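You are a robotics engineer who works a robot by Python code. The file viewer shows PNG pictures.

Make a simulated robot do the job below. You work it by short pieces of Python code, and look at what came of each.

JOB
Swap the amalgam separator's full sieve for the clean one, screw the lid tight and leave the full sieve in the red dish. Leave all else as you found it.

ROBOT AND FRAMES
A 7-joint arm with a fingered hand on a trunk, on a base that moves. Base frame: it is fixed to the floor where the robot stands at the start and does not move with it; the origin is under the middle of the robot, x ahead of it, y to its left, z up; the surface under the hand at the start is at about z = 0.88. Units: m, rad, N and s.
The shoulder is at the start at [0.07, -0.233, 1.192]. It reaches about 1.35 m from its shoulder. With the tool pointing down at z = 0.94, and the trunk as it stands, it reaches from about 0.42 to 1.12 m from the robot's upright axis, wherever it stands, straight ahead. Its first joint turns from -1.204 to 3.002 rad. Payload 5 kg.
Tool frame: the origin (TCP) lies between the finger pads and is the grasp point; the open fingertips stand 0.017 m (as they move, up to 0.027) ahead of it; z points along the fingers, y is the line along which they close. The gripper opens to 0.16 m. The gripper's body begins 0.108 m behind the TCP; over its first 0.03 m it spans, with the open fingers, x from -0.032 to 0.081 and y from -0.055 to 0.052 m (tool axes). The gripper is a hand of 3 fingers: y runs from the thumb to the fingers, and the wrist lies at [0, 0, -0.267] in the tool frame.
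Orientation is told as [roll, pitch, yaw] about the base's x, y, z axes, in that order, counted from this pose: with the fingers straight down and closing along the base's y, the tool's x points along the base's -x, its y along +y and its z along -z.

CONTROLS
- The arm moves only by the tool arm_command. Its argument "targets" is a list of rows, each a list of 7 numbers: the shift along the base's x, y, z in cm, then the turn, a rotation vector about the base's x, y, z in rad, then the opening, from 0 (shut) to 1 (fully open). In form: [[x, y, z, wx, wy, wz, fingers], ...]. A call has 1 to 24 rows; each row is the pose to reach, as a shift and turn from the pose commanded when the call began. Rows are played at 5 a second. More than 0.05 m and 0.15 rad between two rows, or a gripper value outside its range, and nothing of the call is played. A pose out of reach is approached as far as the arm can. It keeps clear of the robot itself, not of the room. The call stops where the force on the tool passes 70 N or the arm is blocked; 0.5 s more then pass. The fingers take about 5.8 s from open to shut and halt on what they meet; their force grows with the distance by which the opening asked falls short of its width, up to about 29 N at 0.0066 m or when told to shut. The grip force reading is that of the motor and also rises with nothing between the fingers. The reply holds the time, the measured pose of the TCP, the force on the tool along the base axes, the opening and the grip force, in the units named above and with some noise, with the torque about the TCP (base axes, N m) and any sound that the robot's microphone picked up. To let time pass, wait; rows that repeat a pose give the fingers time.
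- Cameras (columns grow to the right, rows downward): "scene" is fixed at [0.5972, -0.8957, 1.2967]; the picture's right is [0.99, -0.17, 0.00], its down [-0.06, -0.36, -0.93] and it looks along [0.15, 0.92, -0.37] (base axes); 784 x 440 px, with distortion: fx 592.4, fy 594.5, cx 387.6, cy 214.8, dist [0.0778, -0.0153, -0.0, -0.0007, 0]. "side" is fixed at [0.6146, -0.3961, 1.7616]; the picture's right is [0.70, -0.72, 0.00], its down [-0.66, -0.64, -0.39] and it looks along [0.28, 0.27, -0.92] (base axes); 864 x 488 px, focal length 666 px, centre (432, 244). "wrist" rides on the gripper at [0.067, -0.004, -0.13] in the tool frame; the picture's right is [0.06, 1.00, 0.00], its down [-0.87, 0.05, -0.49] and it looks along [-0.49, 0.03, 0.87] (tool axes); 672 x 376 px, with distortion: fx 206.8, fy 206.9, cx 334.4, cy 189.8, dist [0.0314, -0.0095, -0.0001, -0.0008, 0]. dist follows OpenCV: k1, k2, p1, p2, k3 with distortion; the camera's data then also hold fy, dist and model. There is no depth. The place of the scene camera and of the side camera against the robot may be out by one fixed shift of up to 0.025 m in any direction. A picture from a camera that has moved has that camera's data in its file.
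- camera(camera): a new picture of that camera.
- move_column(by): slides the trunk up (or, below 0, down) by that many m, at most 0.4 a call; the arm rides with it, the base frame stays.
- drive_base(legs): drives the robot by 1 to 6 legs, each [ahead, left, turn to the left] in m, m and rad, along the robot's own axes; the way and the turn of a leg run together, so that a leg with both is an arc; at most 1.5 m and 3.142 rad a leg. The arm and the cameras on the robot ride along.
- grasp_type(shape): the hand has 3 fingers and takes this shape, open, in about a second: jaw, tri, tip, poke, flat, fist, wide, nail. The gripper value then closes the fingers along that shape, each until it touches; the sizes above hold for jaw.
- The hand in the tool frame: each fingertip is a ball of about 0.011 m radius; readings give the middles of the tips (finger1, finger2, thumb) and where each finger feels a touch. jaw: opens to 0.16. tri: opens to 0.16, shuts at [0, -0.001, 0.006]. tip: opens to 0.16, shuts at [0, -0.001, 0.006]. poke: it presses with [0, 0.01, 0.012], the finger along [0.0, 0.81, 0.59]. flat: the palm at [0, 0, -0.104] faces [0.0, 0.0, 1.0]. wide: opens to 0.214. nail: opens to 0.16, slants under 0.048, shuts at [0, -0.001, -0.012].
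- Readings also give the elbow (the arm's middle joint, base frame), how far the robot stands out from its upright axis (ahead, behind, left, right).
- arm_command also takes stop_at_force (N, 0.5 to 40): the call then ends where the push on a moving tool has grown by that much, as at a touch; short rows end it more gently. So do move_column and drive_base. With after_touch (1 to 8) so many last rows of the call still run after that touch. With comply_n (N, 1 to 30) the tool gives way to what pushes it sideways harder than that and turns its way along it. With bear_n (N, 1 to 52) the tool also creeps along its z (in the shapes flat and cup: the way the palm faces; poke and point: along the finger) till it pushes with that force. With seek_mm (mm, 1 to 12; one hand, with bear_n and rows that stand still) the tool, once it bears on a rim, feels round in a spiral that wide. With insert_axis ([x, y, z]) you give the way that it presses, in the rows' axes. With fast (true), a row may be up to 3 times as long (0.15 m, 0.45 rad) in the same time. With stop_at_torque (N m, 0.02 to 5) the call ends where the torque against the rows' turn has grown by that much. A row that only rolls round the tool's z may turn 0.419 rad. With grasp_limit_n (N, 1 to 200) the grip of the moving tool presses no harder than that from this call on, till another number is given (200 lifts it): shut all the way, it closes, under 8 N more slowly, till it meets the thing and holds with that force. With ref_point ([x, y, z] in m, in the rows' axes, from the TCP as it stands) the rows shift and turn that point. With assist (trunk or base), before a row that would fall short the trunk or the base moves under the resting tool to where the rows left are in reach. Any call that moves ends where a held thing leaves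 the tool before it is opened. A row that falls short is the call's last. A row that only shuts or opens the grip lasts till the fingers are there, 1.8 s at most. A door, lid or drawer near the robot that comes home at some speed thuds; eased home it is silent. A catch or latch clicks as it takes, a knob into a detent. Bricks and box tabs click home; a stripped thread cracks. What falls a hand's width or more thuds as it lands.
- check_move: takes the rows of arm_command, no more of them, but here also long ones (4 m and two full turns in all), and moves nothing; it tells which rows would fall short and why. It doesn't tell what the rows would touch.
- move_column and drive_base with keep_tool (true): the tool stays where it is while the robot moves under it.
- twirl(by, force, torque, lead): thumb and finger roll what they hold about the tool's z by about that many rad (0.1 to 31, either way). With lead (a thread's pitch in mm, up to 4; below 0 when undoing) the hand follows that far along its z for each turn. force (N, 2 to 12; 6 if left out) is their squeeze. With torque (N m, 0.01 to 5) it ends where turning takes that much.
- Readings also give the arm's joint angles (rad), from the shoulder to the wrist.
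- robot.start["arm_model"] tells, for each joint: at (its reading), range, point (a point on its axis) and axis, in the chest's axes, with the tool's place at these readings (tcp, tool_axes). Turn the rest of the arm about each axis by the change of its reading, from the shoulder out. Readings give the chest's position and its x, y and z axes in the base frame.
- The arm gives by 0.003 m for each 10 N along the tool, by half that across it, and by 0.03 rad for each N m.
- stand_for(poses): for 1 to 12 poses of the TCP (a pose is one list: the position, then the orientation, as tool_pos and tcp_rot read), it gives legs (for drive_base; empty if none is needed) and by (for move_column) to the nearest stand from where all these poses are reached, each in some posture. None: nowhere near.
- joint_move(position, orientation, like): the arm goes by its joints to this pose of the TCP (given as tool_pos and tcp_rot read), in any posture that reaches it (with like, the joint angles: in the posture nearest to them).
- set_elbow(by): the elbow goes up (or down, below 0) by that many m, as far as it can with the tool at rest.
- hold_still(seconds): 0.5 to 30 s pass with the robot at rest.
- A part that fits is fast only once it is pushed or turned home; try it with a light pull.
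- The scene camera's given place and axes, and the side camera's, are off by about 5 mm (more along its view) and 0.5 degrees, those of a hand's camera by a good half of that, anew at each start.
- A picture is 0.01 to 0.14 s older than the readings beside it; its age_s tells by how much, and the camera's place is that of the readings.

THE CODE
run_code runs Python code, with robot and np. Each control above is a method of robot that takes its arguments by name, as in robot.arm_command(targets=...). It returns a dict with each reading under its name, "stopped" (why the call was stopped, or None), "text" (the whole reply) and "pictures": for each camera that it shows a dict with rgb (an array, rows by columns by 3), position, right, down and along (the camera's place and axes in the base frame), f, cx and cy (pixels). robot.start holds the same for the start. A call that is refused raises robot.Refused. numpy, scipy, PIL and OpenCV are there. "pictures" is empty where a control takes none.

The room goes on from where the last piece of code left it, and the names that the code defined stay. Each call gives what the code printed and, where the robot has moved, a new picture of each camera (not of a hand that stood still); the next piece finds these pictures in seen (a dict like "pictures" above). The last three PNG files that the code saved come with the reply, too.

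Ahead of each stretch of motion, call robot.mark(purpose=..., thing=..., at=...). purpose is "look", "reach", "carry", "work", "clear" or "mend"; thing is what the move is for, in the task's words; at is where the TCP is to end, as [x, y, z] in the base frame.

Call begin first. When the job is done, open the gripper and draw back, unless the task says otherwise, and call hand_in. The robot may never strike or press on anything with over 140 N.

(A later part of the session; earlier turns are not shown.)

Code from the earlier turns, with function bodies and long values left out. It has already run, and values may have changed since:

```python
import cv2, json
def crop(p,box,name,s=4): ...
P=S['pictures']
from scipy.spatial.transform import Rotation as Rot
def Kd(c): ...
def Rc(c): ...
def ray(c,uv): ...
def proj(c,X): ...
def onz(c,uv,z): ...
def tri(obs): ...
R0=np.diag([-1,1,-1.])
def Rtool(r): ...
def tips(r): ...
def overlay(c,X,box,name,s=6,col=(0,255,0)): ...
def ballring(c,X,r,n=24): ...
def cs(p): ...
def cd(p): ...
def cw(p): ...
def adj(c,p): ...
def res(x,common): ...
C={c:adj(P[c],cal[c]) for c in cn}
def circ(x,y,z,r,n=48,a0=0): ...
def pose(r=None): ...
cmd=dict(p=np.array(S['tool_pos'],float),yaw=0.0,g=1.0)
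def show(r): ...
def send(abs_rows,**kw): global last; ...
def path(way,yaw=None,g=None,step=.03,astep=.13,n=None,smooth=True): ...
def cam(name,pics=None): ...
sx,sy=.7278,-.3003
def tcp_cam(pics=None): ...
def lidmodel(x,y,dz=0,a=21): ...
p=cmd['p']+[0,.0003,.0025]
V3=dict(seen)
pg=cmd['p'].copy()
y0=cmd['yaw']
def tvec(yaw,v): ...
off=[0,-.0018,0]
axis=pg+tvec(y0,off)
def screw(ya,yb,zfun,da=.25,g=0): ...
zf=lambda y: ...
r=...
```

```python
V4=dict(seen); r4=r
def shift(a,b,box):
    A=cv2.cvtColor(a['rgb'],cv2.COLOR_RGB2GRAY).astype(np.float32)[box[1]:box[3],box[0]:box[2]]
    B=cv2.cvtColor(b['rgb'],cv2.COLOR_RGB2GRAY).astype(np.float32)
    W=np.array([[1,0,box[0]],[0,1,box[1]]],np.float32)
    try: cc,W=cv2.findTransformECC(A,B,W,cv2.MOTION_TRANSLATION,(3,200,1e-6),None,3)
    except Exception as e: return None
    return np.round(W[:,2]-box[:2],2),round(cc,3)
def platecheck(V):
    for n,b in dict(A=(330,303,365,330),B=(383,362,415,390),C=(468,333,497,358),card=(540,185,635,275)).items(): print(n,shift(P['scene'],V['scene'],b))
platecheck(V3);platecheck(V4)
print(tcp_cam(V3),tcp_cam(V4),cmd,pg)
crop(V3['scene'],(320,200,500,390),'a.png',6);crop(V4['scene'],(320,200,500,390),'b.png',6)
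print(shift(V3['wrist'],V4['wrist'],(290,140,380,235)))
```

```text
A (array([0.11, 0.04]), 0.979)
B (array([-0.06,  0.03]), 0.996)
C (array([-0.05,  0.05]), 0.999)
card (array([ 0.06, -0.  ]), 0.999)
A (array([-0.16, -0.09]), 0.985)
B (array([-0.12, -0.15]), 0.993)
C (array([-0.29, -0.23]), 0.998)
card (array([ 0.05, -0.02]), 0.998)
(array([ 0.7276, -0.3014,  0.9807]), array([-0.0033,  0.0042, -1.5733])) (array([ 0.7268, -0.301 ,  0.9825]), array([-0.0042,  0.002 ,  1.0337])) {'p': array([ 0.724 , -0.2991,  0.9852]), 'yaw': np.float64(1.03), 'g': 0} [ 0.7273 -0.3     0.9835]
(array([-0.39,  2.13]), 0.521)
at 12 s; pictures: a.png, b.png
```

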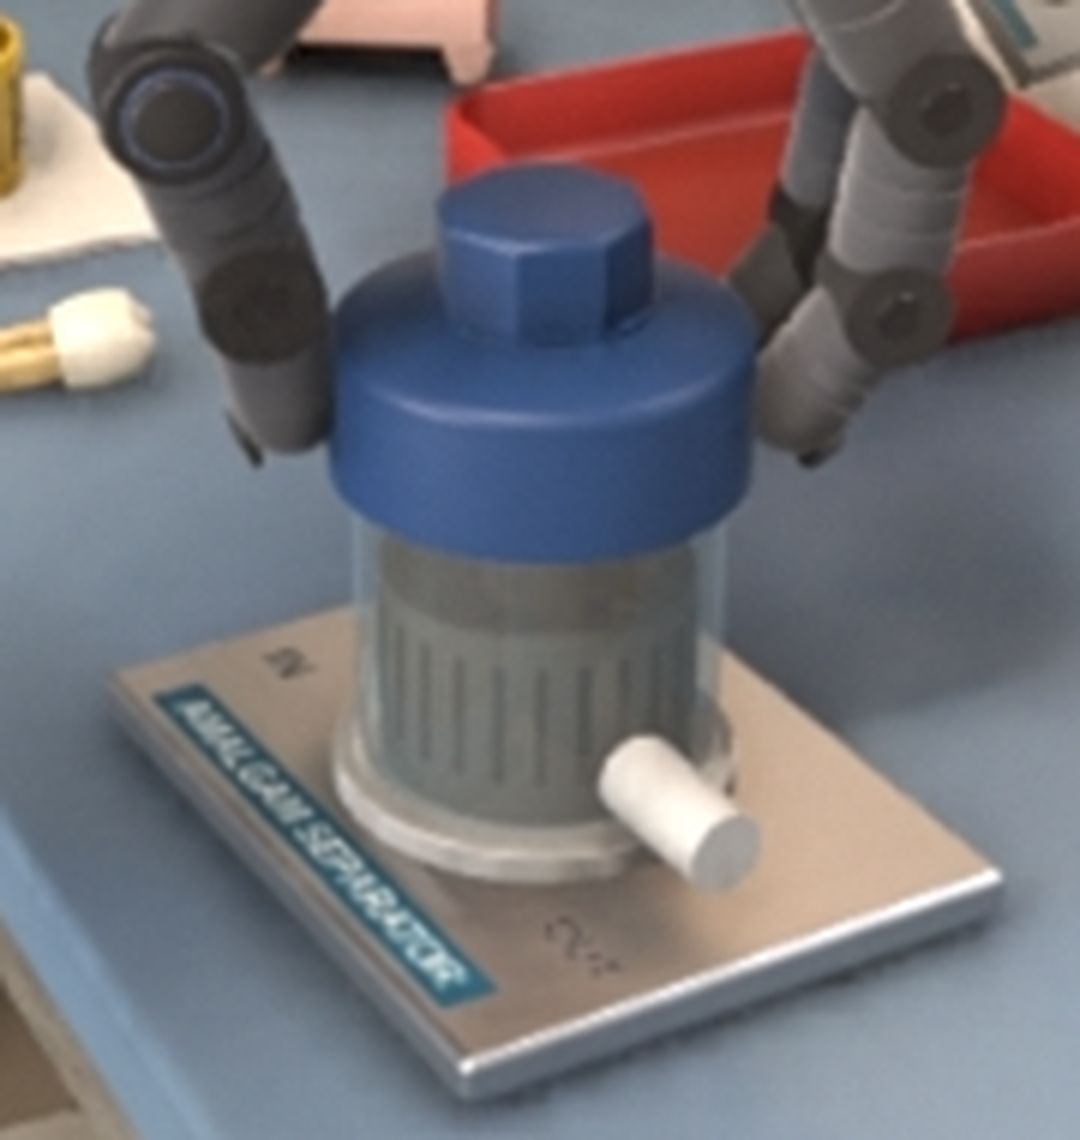

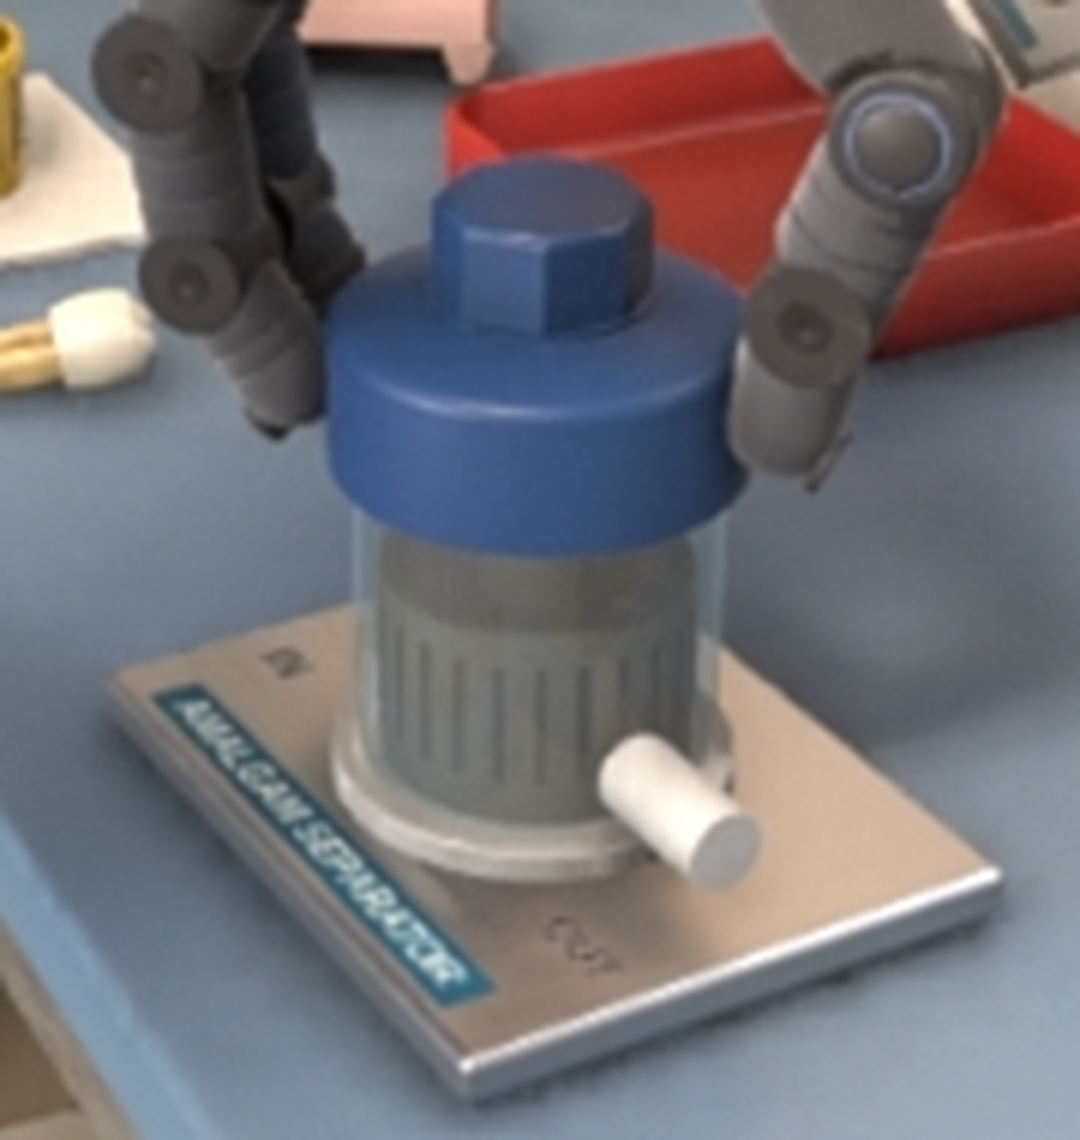

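```python
off=[-.0004,-.0012,0]; axis=pg+tvec(y0,off)
zf2=lambda y:zf(y)+.0012*np.clip((y-y0-4.6)/.85,0,1)
r=send(screw(cmd['yaw'],y0+5.45,zf2)); print(r['text'])
```

```text
t: 14.4
tool_pos: [0.7276, -0.3007, 0.983]
tcp_rot: [-0.003, 0.002, -2.4]
contact_force: [1.7, 3.0, -10.6]
ft_torque: [0.06, -0.05, -0.02]
gripper_width: 0.0715
grip_force: 29.3
shape: jaw
fingertips: [[0.0151, 0.0431, 0.0057], [-0.0157, 0.0447, 0.0055], [-0.0005, -0.0506, 0.0053]]
touch: [[0.0136, 0.0369, 0.0056], [-0.0146, 0.0387, 0.0066], [-0.0004, -0.0411, 0.0044]]
joint angles: [2.313, 0.709, -2.321, 1.918, -1.18, 0.429, -2.798]
elbow: [0.4158, -0.5766, 1.473]
joints allow a turn about the tool's z of: [5.76, -0.175]
trunk travel left (down, up): [-0.582, 0.358]
robot x, y, heading: [-0.0047, -0.001, -0.0]
stands out: [0.807, 0.28, 0.28, 0.684]
chest position: [0.0053, -0.0056, 1.1907]
chest axes: [[1.0, 0.0, -0.0049], [0.0, 1.0, 0.0043], [0.0049, -0.0043, 1.0]]
at 14 s; pictures: scene, wrist, side
```

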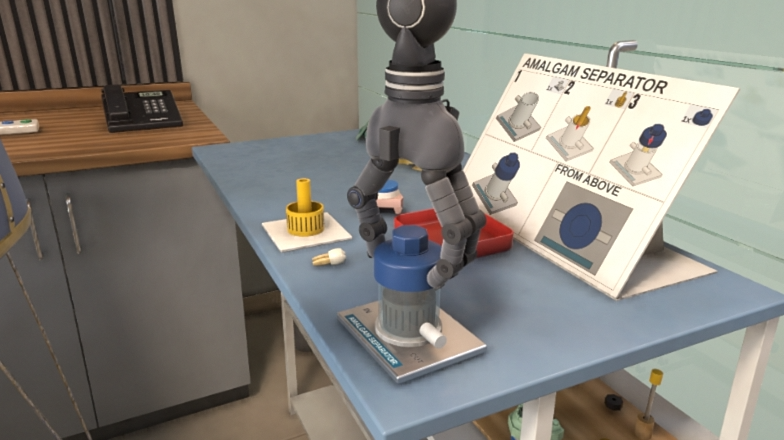

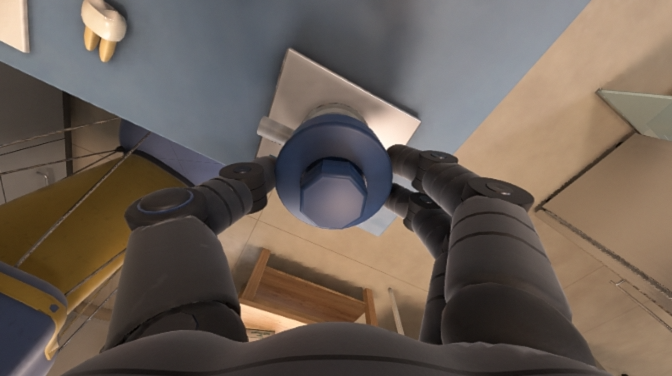

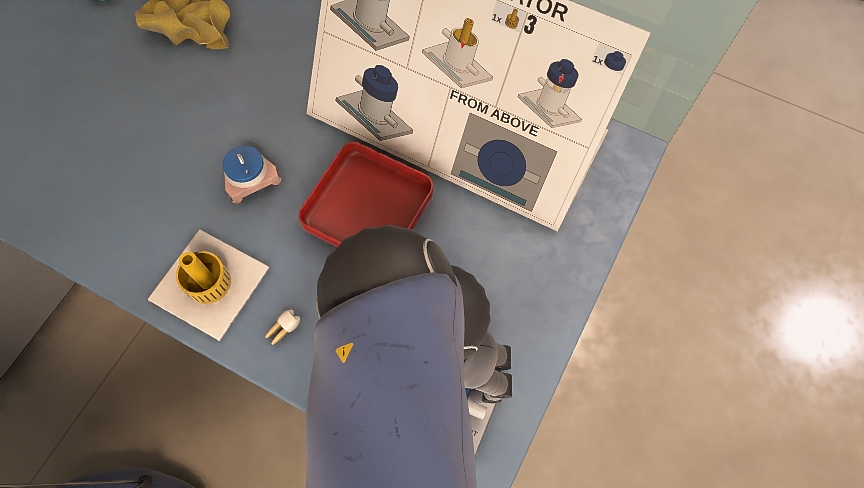

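```python
V5=dict(seen); r5=r
platecheck(V5); print(tcp_cam(V5),cmd)
def lidbottom(V,cols=range(400,418)):
    im=V['scene']['rgb'].astype(float); out=[]
    for u in cols:
        b=(im[:,u,2]-im[:,u,0]); seg=b[275:302]; hi=np.median(seg[:4]); lo=np.median(seg[-4:])
        out.append(275+np.sum(np.clip((seg-lo)/(hi-lo),0,1)))
    return np.mean(out)
print([lidbottom(V) for V in (P,V3,V4,V5)], np.diff(proj(C['scene'],[[sx,sy-.04,.96],[sx,sy-.04,.961]]),axis=0))
crop(V5['scene'],(320,200,500,390),'b.png',6)
```

```text
A (array([-0.61,  0.21]), 0.986)
B (array([-0.19,  0.02]), 0.991)
C (array([-0.79, -0.12]), 0.98)
card (array([ 0.05, -0.  ]), 0.999)
(array([ 0.728 , -0.3009,  0.9854]), array([-0.0046,  0.0005, -2.4006])) {'p': array([ 0.7272, -0.301 ,  0.9882]), 'yaw': np.float64(3.88), 'g': 0}
[np.float64(293.64198862839316), np.float64(293.7200829360599), np.float64(292.50794623692644), np.float64(291.6262320078735)] [[ 0.0159 -0.8108]]
at 14 s; pictures: b.png
```

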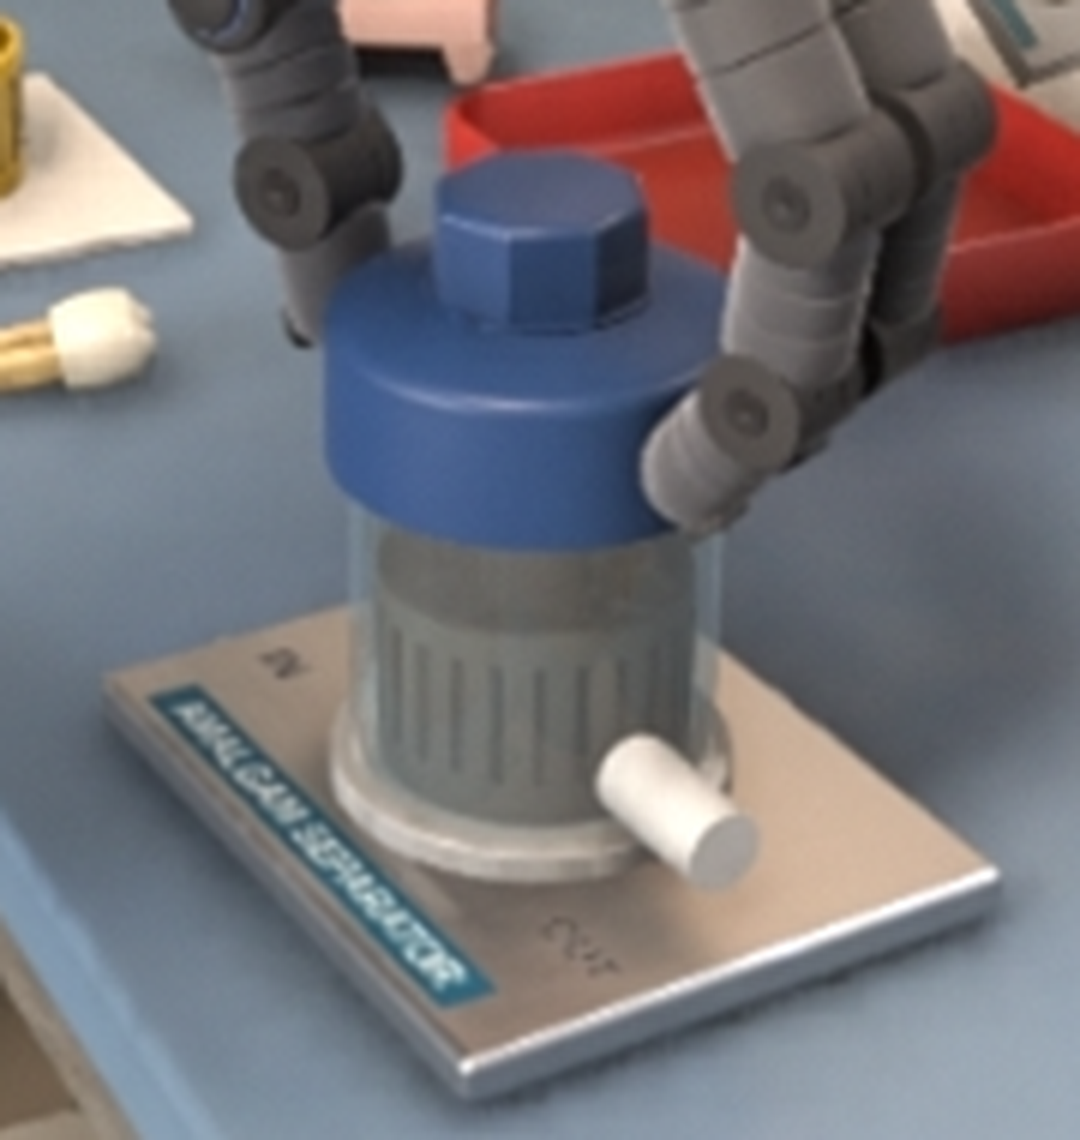

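```python
k=.003/(2*np.pi); z1=5.45*k
robot.mark(purpose='reach',thing='separator lid',at=[.727,-.3005,.984])
p=cmd['p'].copy(); p[2]=pg[2]+z1; ya=cmd['yaw']
r=send([[*p,ya,0],[*p,ya,.6]]); show(r)
axis=axis+[-.0003,.0002,0]
if r['gripper_width']>.088:
    rows=screw(ya,y0,lambda y:z1,.39,.6)
    e=rows[-1][:4]
    r=send(rows+[[*e,.6],[*e,0],[*e,0]]); show(r)
```

```text
t: 15.7
tool_pos: [0.7296, -0.3019, 0.9866]
tcp_rot: [0.0, -0.001, -2.406]
contact_force: [0.6, 0.1, 0.1]
ft_torque: [0.0, 0.03, 0.03]
gripper_width: 0.095
grip_force: 0.0
shape: jaw
fingertips: [[0.0149, 0.058, 0.0054], [-0.0152, 0.0589, 0.0061], [-0.0003, -0.0615, 0.0047]]
joints [2.313, 0.707, -2.321, 1.915, -1.183, 0.431, -2.794] stopped None
t: 21.0
tool_pos: [0.7299, -0.2998, 0.984]
tcp_rot: [-0.003, 0.001, -1.572]
contact_force: [-0.1, -0.5, -0.2]
mean force: [0.08, -0.06, 0.02]
ft_torque: [-0.03, -0.04, -0.02]
gripper_width: 0.0714
grip_force: 29.3
shape: jaw
fingertips: [[0.0151, 0.0434, 0.0062], [-0.0139, 0.0446, 0.0067], [-0.0004, -0.0494, 0.0046]]
touch: [[0.0114, 0.0361, 0.0062], [-0.0126, 0.0384, 0.0058], [-0.0004, -0.0419, 0.0044]]
joints [2.161, 0.782, -2.077, 1.897, -1.374, 0.36, 2.616] stopped None
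at 21 s; pictures: scene, wrist, side
```

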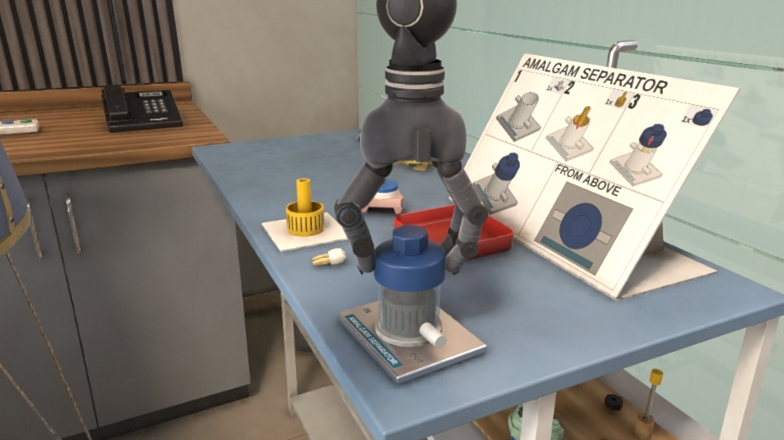

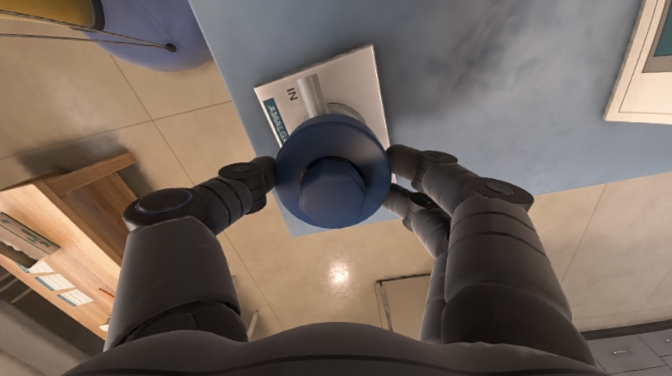

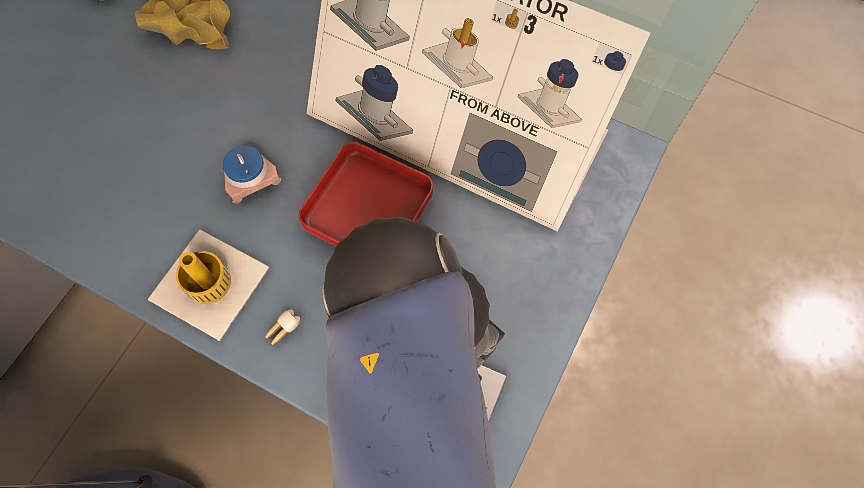

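```python
V6=dict(seen); r6=r; pg2=cmd['p'].copy()
off=[-.0002,-.0019,0]; axis=pg2+tvec(y0,off)
robot.mark(purpose='work',thing='separator lid',at=[.727,-.3005,.987])
zf3=lambda y:(y-y0)*k+.001*np.clip((y-y0)/1.2,0,1)
r=send(screw(y0,y0+1.5,zf3)); show(r)
```

```text
t: 22.6
tool_pos: [0.7257, -0.2994, 0.9871]
tcp_rot: [0.002, 0.004, -0.067]
contact_force: [0.9, -3.4, -0.6]
ft_torque: [-0.05, -0.06, -0.02]
gripper_width: 0.071
grip_force: 29.1
shape: jaw
fingertips: [[0.0151, 0.0434, 0.0062], [-0.0149, 0.0451, 0.0055], [0.0002, -0.05, 0.0053]]
touch: [[0.0119, 0.0359, 0.0066], [-0.0119, 0.038, 0.0061], [0.0007, -0.042, 0.0048]]
joints [2.262, 0.737, -2.234, 1.916, -1.253, 0.407, 1.141] stopped None
at 23 s; pictures: scene, wrist, side
```

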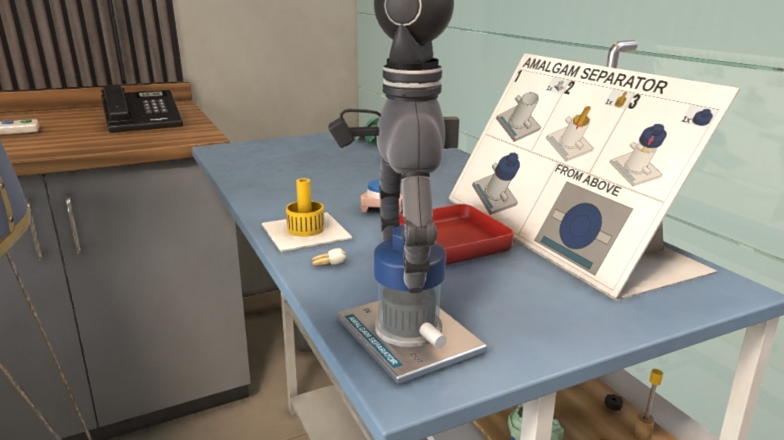

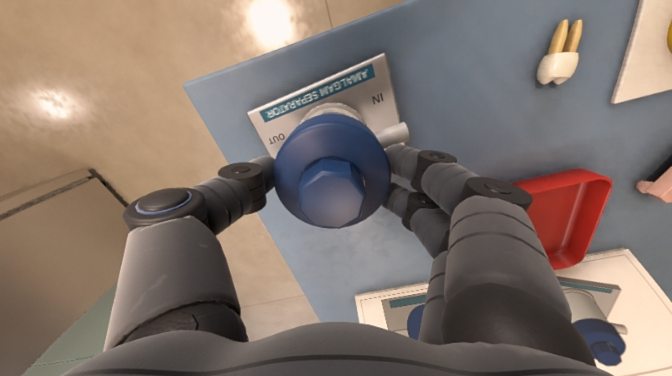

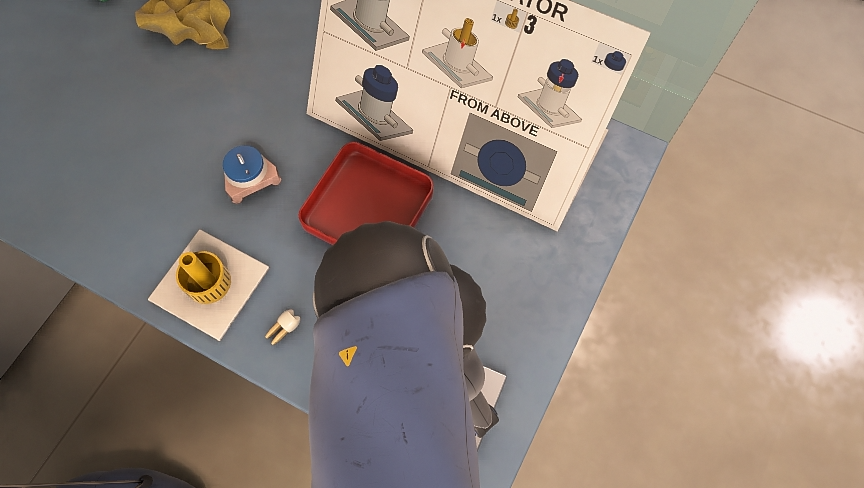

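```python
V7=dict(seen); r7=r; pfree=cmd['p']+[.0002,-.0007,0]; print(pfree,tcp_cam())
robot.mark(purpose='carry',thing='separator lid',at=[.875,-.25,.902])
r=send([[*(pfree+[0,0,h]),cmd['yaw'],0] for h in(.001,.002,.004,.008,.013,.018)],stop_at_force=6); show(r)
```

```text
[ 0.7252 -0.2988  0.9878] (array([ 0.7261, -0.2992,  0.9857]), array([-0.0015,  0.0035, -0.0655]))
t: 23.9
tool_pos: [0.7258, -0.2996, 0.9872]
tcp_rot: [0.002, 0.004, -0.069]
contact_force: [-2.0, -0.8, -0.4]
ft_torque: [-0.01, 0.0, 0.0]
gripper_width: 0.0711
grip_force: 29.4
shape: jaw
fingertips: [[0.0151, 0.0434, 0.0062], [-0.0149, 0.0451, 0.0055], [0.0002, -0.05, 0.0053]]
touch: [[0.0124, 0.0358, 0.0056], [-0.0118, 0.0379, 0.006], [-0.0006, -0.042, 0.0047]]
joints [2.26, 0.738, -2.232, 1.915, -1.255, 0.407, 1.143] stopped stopped in row 4: the force on the tool changed by as much as was asked; the commanded pose now lies on the row's line, as far along as the tool got
at 24 s; pictures: scene, wrist, side
```

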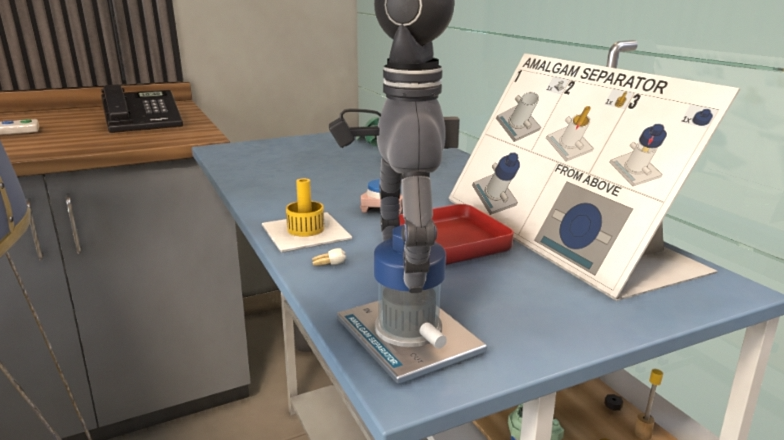

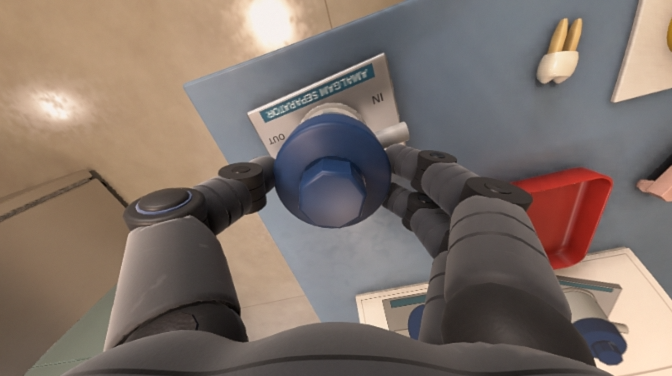

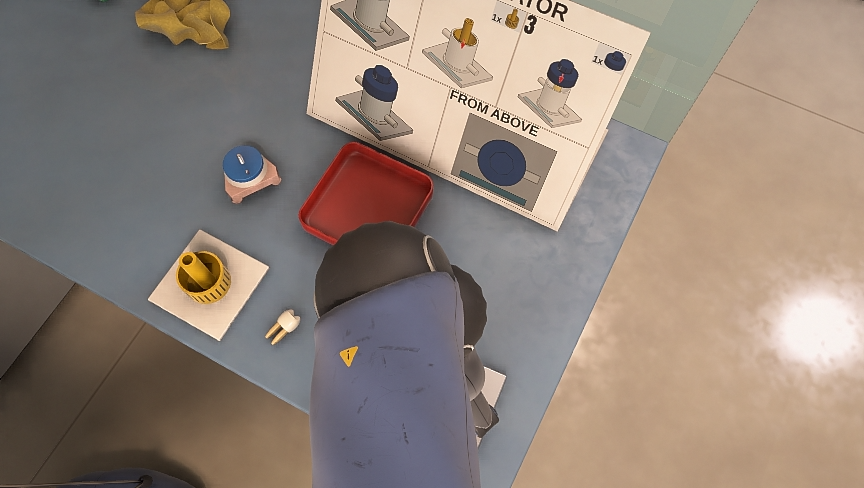

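```python
ya=y0+1.5; cmd['yaw']=ya
axis=cmd['p']+[-.0003,0,0]+tvec(ya,[-.0002,-.0016,0]); off=[-.0002,-.0016,0]
robot.mark(purpose='work',thing='separator lid',at=[.727,-.3015,.989])
zf4=lambda y:(y-ya)*k+.0013*np.clip((y-ya-1.9)/.8,0,1)
r=send(screw(ya,ya+2.7,zf4)); show(r)
```

```text
t: 26.4
tool_pos: [0.7278, -0.3034, 0.9885]
tcp_rot: [-0.001, -0.002, 2.637]
contact_force: [3.8, -2.9, -2.2]
ft_torque: [-0.07, 0.02, -0.04]
gripper_width: 0.0709
grip_force: 28.9
shape: jaw
fingertips: [[0.0151, 0.0434, 0.0062], [-0.0149, 0.0451, 0.0055], [0.0002, -0.05, 0.0053]]
touch: [[0.0115, 0.036, 0.006], [-0.0116, 0.038, 0.0068], [-0.0005, -0.0418, 0.0054]]
joints [2.309, 0.717, -2.304, 1.918, -1.203, 0.431, -1.555] stopped None
at 26 s; pictures: scene, wrist, side
```

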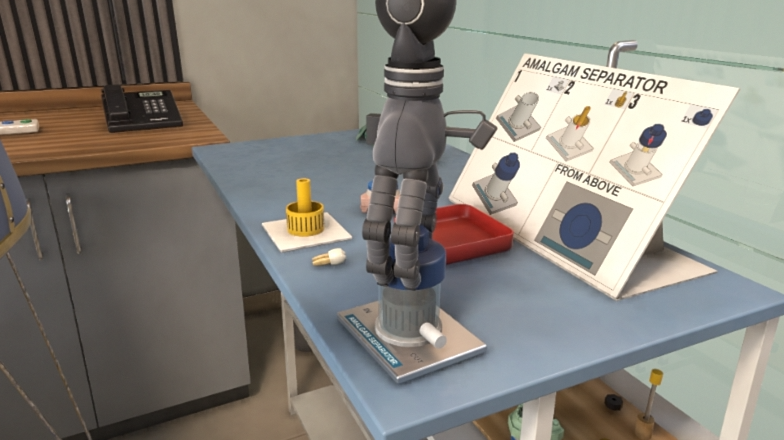

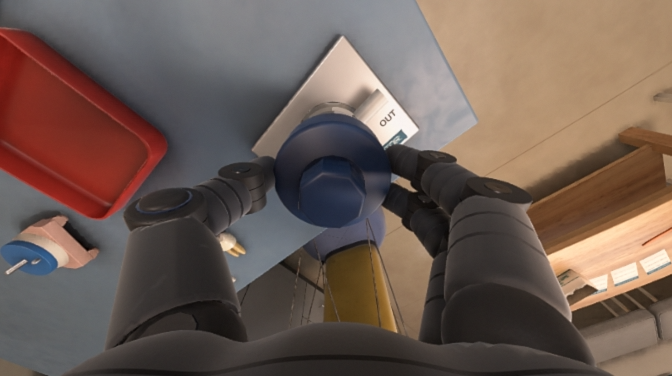

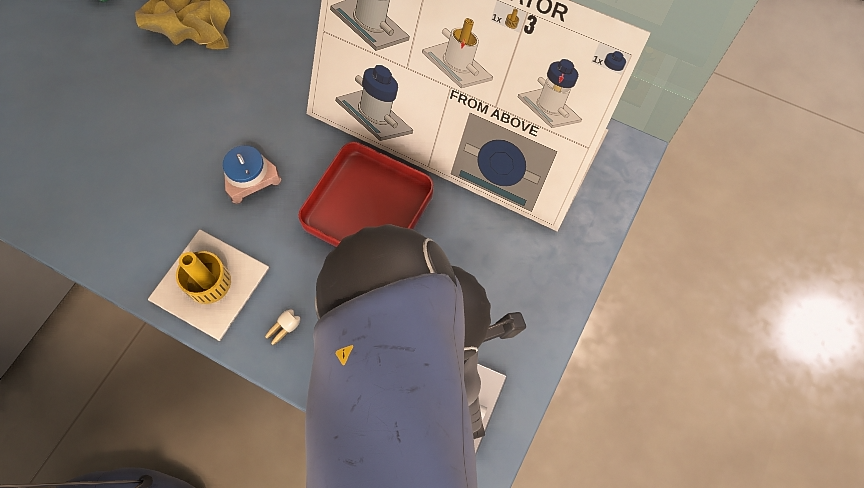

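```python
V8=dict(seen); r8=r
print([round(lidbottom(V,range(424,432)),2) for V in (P,V3,V4,V6,V8)])
print([round(lidbottom(V,range(388,400)),2) for V in (P,V3,V4,V6,V7)])
print(tcp_cam(V6),tcp_cam(V7),tcp_cam(V8),cmd); platecheck(V8)
crop(V8['scene'],(320,200,500,390),'b.png',6)
```

```text
[np.float64(291.69), np.float64(291.71), np.float64(290.56), np.float64(289.41), np.float64(288.14)]
[np.float64(291.95), np.float64(291.92), np.float64(290.92), np.float64(290.01), np.float64(289.35)]
(array([ 0.729 , -0.3017,  0.9847]), array([-0.0037,  0.0026, -1.5733])) (array([ 0.7261, -0.2992,  0.9857]), array([-0.0015,  0.0035, -0.0655])) (array([ 0.7265, -0.3021,  0.9878]), array([-0.0003, -0.0029,  2.634 ])) {'p': array([ 0.725 , -0.3027,  0.9898]), 'yaw': np.float64(2.63), 'g': 0}
A (array([-0.64,  0.14]), 0.976)
B (array([-0.2,  0. ]), 0.994)
C (array([-0.49, -0.29]), 0.997)
card (array([ 0.04, -0.03]), 0.999)
at 26 s; pictures: b.png
```

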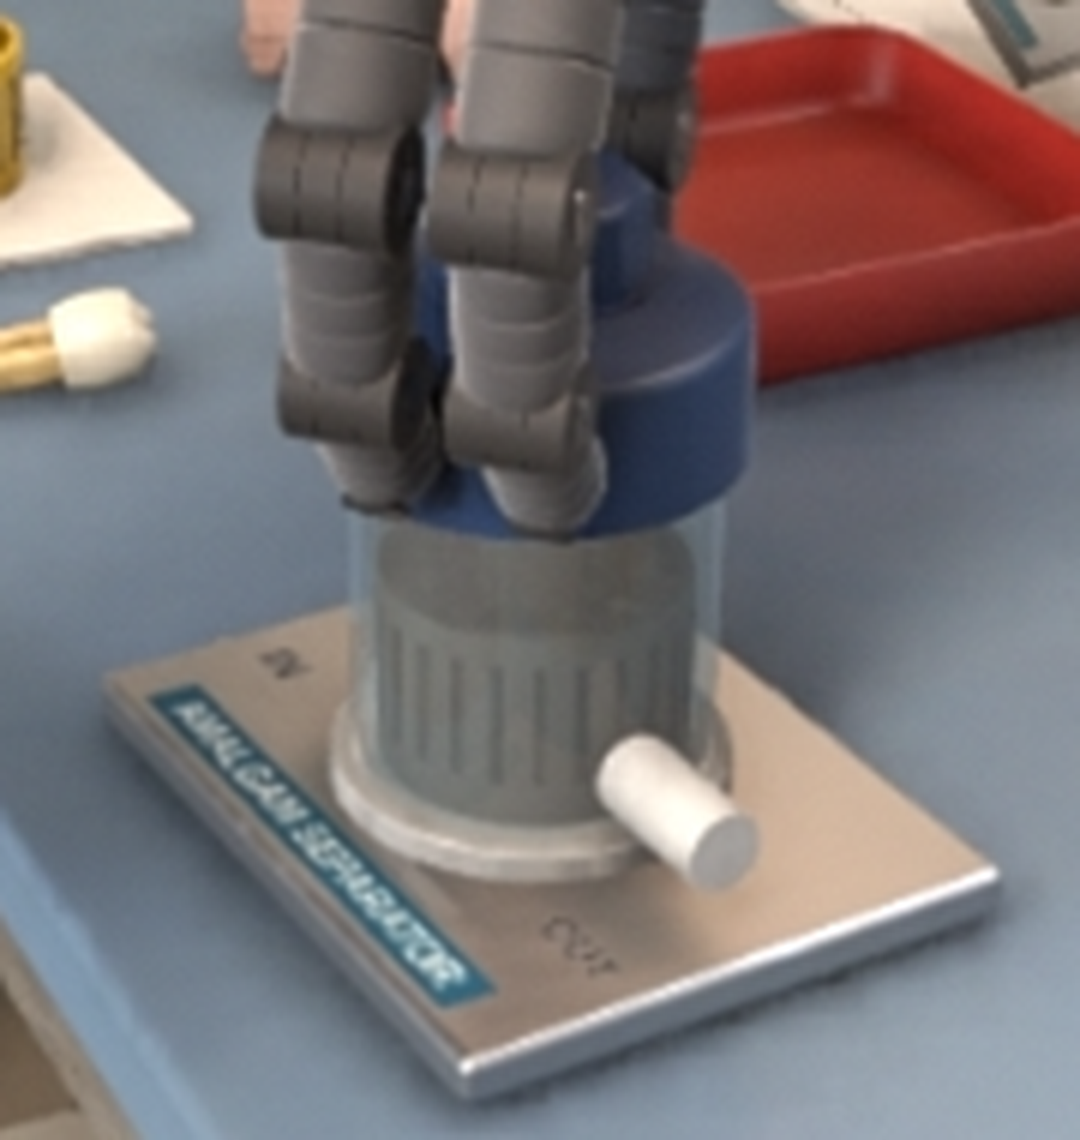

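```python
yb=cmd['yaw']; axis=cmd['p']+[.0005,-.0003,0]+tvec(yb,off)
zf5=lambda y:(y-yb)*k+.0009*np.clip((y-yb-.5)/.8,0,1)
r=send(screw(yb,yb+1.35,zf5)); show(r)
```

```text
t: 28.0
tool_pos: [0.7293, -0.3027, 0.9885]
tcp_rot: [0.003, -0.002, -2.296]
contact_force: [4.8, 3.6, -7.2]
ft_torque: [-0.03, -0.01, -0.03]
gripper_width: 0.0711
grip_force: 28.7
shape: jaw
fingertips: [[0.0151, 0.0434, 0.0062], [-0.0145, 0.0439, 0.0064], [0.0002, -0.05, 0.0053]]
touch: [[0.0121, 0.0365, 0.0062], [-0.0121, 0.0378, 0.0065], [0.0, -0.0417, 0.0054]]
joints [2.337, 0.695, -2.351, 1.92, -1.159, 0.443, -2.896] stopped None
at 28 s; pictures: scene, wrist, side
```

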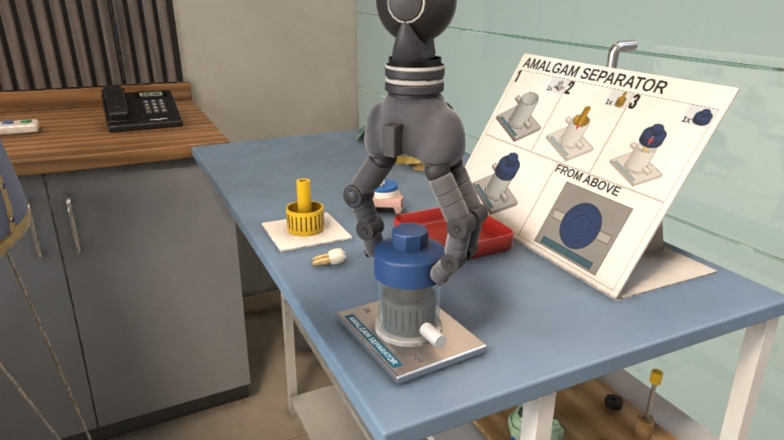

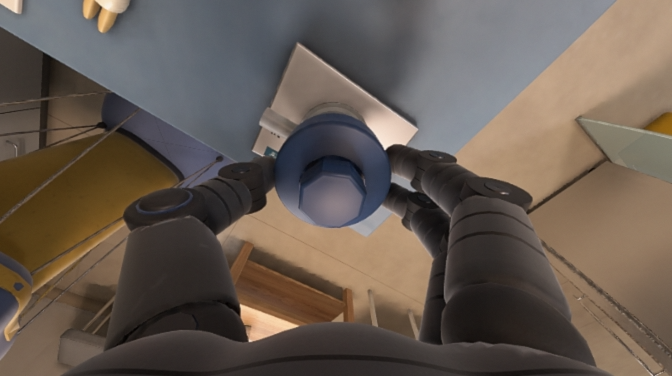

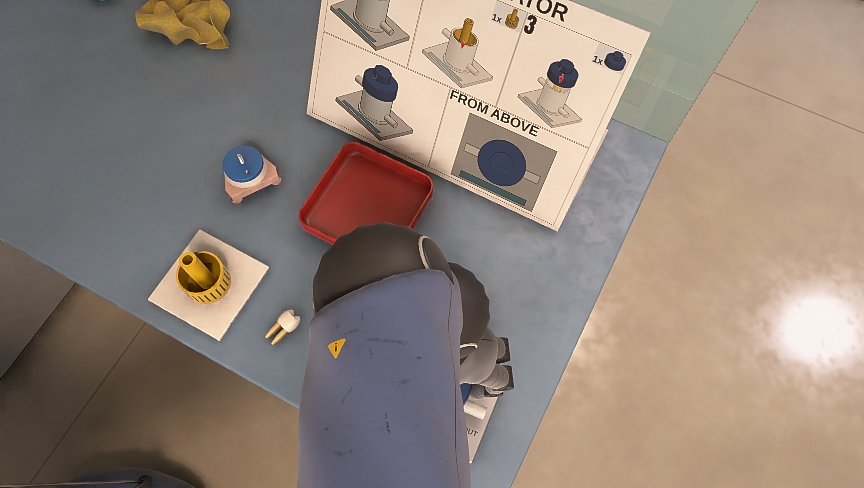

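```python
V9=dict(seen); r9=r
print([round(lidbottom(V),2) for V in (P,V5,V9)])
robot.mark(purpose='reach',thing='separator lid',at=[.729,-.3005,.987])
ya=cmd['yaw']; p=cmd['p']+[.0005,.0003,-.0016]
r=send([[*p,ya,0],[*p,ya,.6]])
off=[-.0002,-.0014,0]; axis=p+tvec(ya,off)
assert r['gripper_width']>.088
rows=screw(ya,y0,lambda y:-.0008,.39,.6); e=rows[-1][:4]
r=send(rows+[[*e,.6],[*e,0],[*e,0]]); show(r); print(tcp_cam(r['pictures']) if 'wrist' in r['pictures'] else None, cmd)
pg3=cmd['p'].copy(); axis=pg3+tvec(y0,off)
robot.mark(purpose='work',thing='separator lid',at=[.727,-.3005,.990])
zf6=lambda y:(y-y0)*k+.002*np.clip((y-y0-.8)/1.,0,1)
r=send(screw(y0,y0+1.9,zf6)); show(r)
```

```text
[np.float64(293.64), np.float64(291.63), np.float64(289.46)]
t: 34.5
tool_pos: [0.7286, -0.3022, 0.9885]
tcp_rot: [-0.002, 0.0, -1.57]
contact_force: [-0.6, 0.2, 0.6]
mean force: [-0.13, 0.01, 0.13]
ft_torque: [0.0, -0.03, 0.03]
gripper_width: 0.072
grip_force: 29.1
shape: jaw
fingertips: [[0.0149, 0.0448, 0.0065], [-0.0151, 0.0439, 0.0057], [0.0002, -0.0503, 0.0055]]
touch: [[0.0136, 0.0368, 0.0058], [-0.0129, 0.0368, 0.0057], [0.0011, -0.041, 0.0051]]
joints [2.161, 0.784, -2.073, 1.897, -1.379, 0.358, 2.613] stopped None
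None {'p': array([ 0.7281, -0.3011,  0.9889]), 'yaw': np.float64(-1.57), 'g': 0}
t: 36.6
tool_pos: [0.7276, -0.2993, 0.9895]
tcp_rot: [0.004, -0.001, 0.335]
contact_force: [-0.3, 0.3, -1.8]
ft_torque: [0.03, 0.01, 0.04]
gripper_width: 0.0715
grip_force: 29.3
shape: jaw
fingertips: [[0.0149, 0.0448, 0.0065], [-0.0151, 0.0439, 0.0057], [0.0002, -0.0503, 0.0055]]
touch: [[0.0142, 0.0377, 0.0063], [-0.0136, 0.0378, 0.0062], [0.0008, -0.0412, 0.0054]]
joints [2.283, 0.73, -2.257, 1.916, -1.236, 0.419, 0.744] stopped None
at 37 s; pictures: scene, wrist, side
```

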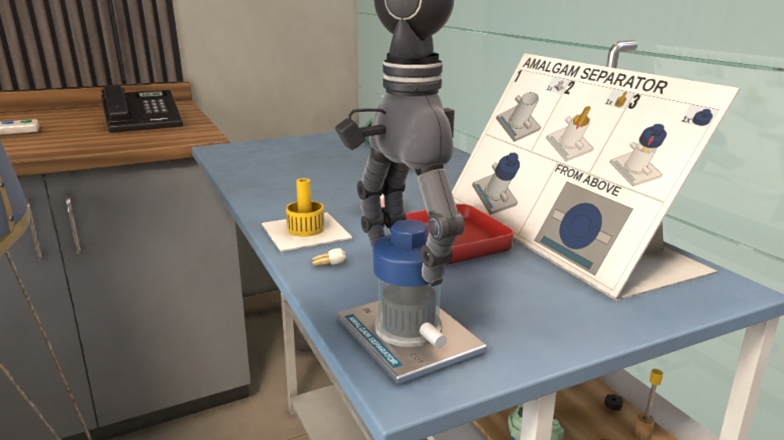

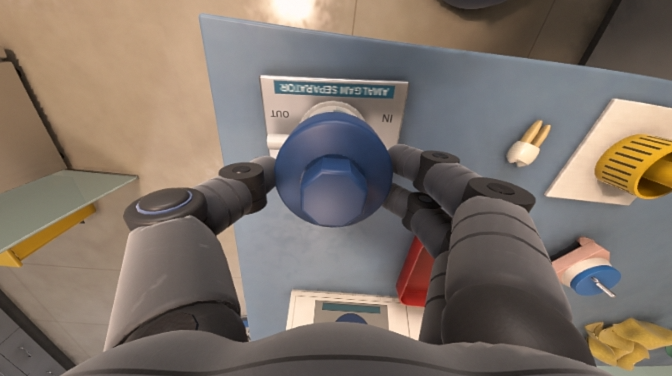

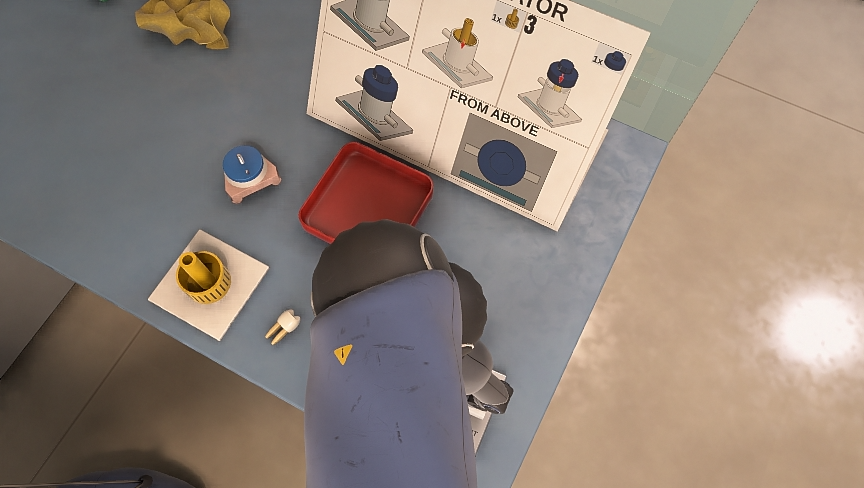

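```python
V10=dict(seen); r10=r
print([round(lidbottom(V),2) for V in (P,V5,V9,V10)], 'engaged would be',293.64-12.9*k*810)
print(tcp_cam(V10),cmd); platecheck(V10)
crop(V10['scene'],(320,200,500,390),'b.png',6)
```

```text
[np.float64(293.64), np.float64(291.63), np.float64(289.46), np.float64(286.5)] engaged would be 288.65096999889835
(array([ 0.7275, -0.2995,  0.9909]), array([0.0022, 0.0009, 0.3309])) {'p': array([ 0.7261, -0.3001,  0.9918]), 'yaw': np.float64(0.32999999999999985), 'g': 0}
A (array([-0.61,  0.16]), 0.966)
B (array([-0.19,  0.03]), 0.994)
C (array([-0.64, -0.2 ]), 0.992)
card (array([ 0.02, -0.01]), 0.999)
at 37 s; pictures: b.png
```

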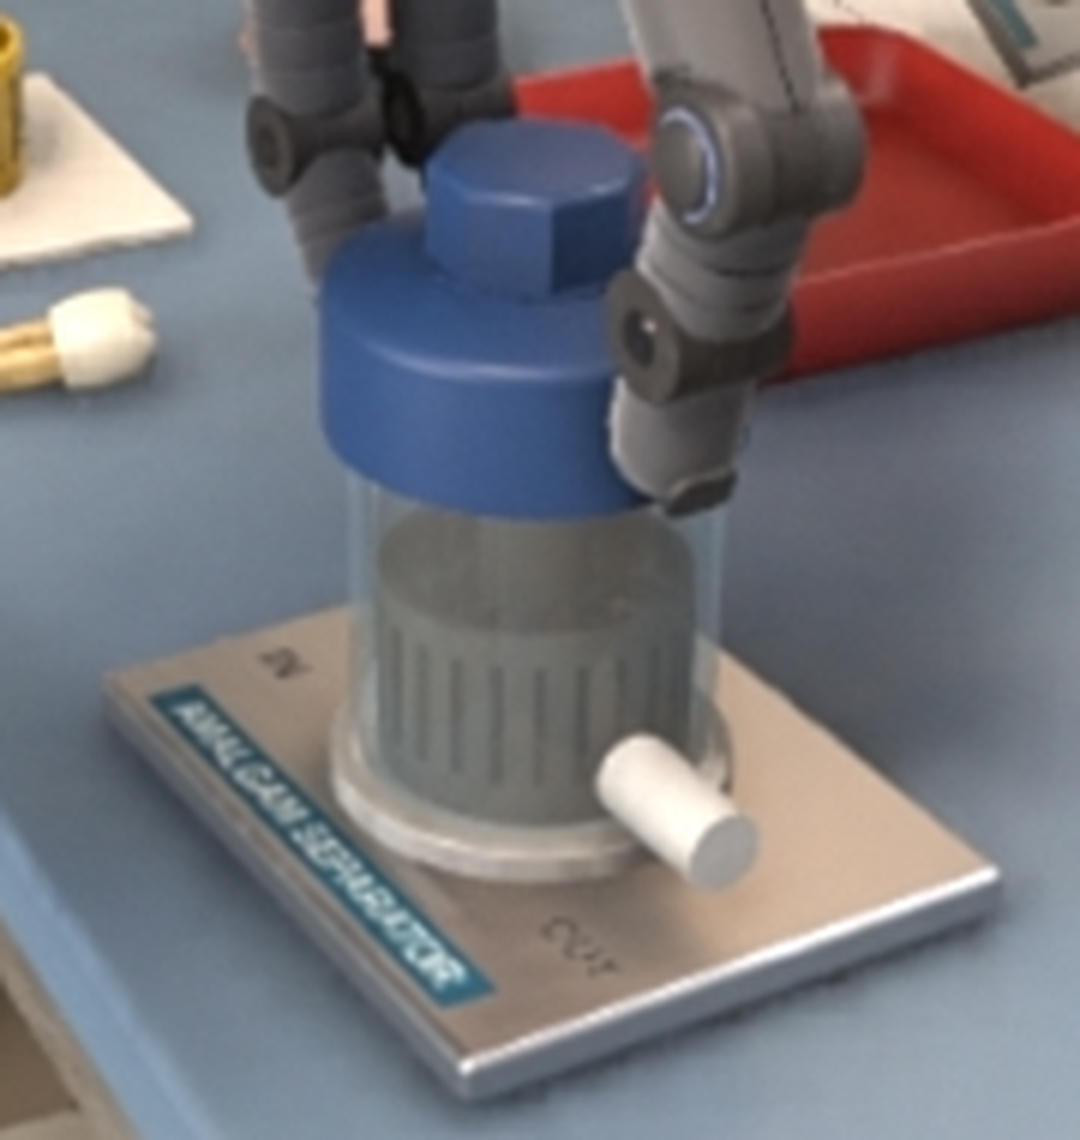

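```python
pfree=cmd['p'].copy(); lidxy=np.array([.872,-.25])
robot.mark(purpose='carry',thing='separator lid',at=[*lidxy,.902])
r=send([[*(pfree+[0,0,h]),cmd['yaw'],0] for h in(.004,.009,.014,.019)],stop_at_force=6); show(r)
if not r['stopped']:
    r=send(path([[*pfree[:2],1.045],[*lidxy,1.03],[*lidxy,.914]],step=.032)); show(r)
```

```text
t: 37.8
tool_pos: [0.7273, -0.3012, 1.0111]
tcp_rot: [0.004, 0.0, 0.327]
contact_force: [-0.4, -0.1, -0.2]
ft_torque: [0.0, 0.03, 0.0]
gripper_width: 0.0715
grip_force: 28.8
shape: jaw
fingertips: [[0.0149, 0.0448, 0.0065], [-0.0151, 0.0439, 0.0057], [0.0002, -0.0503, 0.0055]]
touch: [[0.0134, 0.0374, 0.0063], [-0.013, 0.0368, 0.0062], [0.0015, -0.0415, 0.004]]
joints [2.316, 0.723, -2.265, 1.906, -1.246, 0.45, 0.738] stopped None
t: 40.7
tool_pos: [0.8728, -0.2488, 0.9154]
tcp_rot: [0.003, 0.0, 0.327]
contact_force: [0.3, -0.1, -1.7]
ft_torque: [-0.02, 0.01, 0.04]
gripper_width: 0.0715
grip_force: 29.0
shape: jaw
fingertips: [[0.0149, 0.0448, 0.0065], [-0.0151, 0.0439, 0.0057], [0.0002, -0.0503, 0.0055]]
touch: [[0.0143, 0.0372, 0.0053], [-0.0127, 0.037, 0.006], [0.0005, -0.0414, 0.0048]]
joints [2.046, 0.524, -2.218, 1.529, -1.19, 0.419, 0.625] stopped None
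at 41 s; pictures: scene, wrist, side
```

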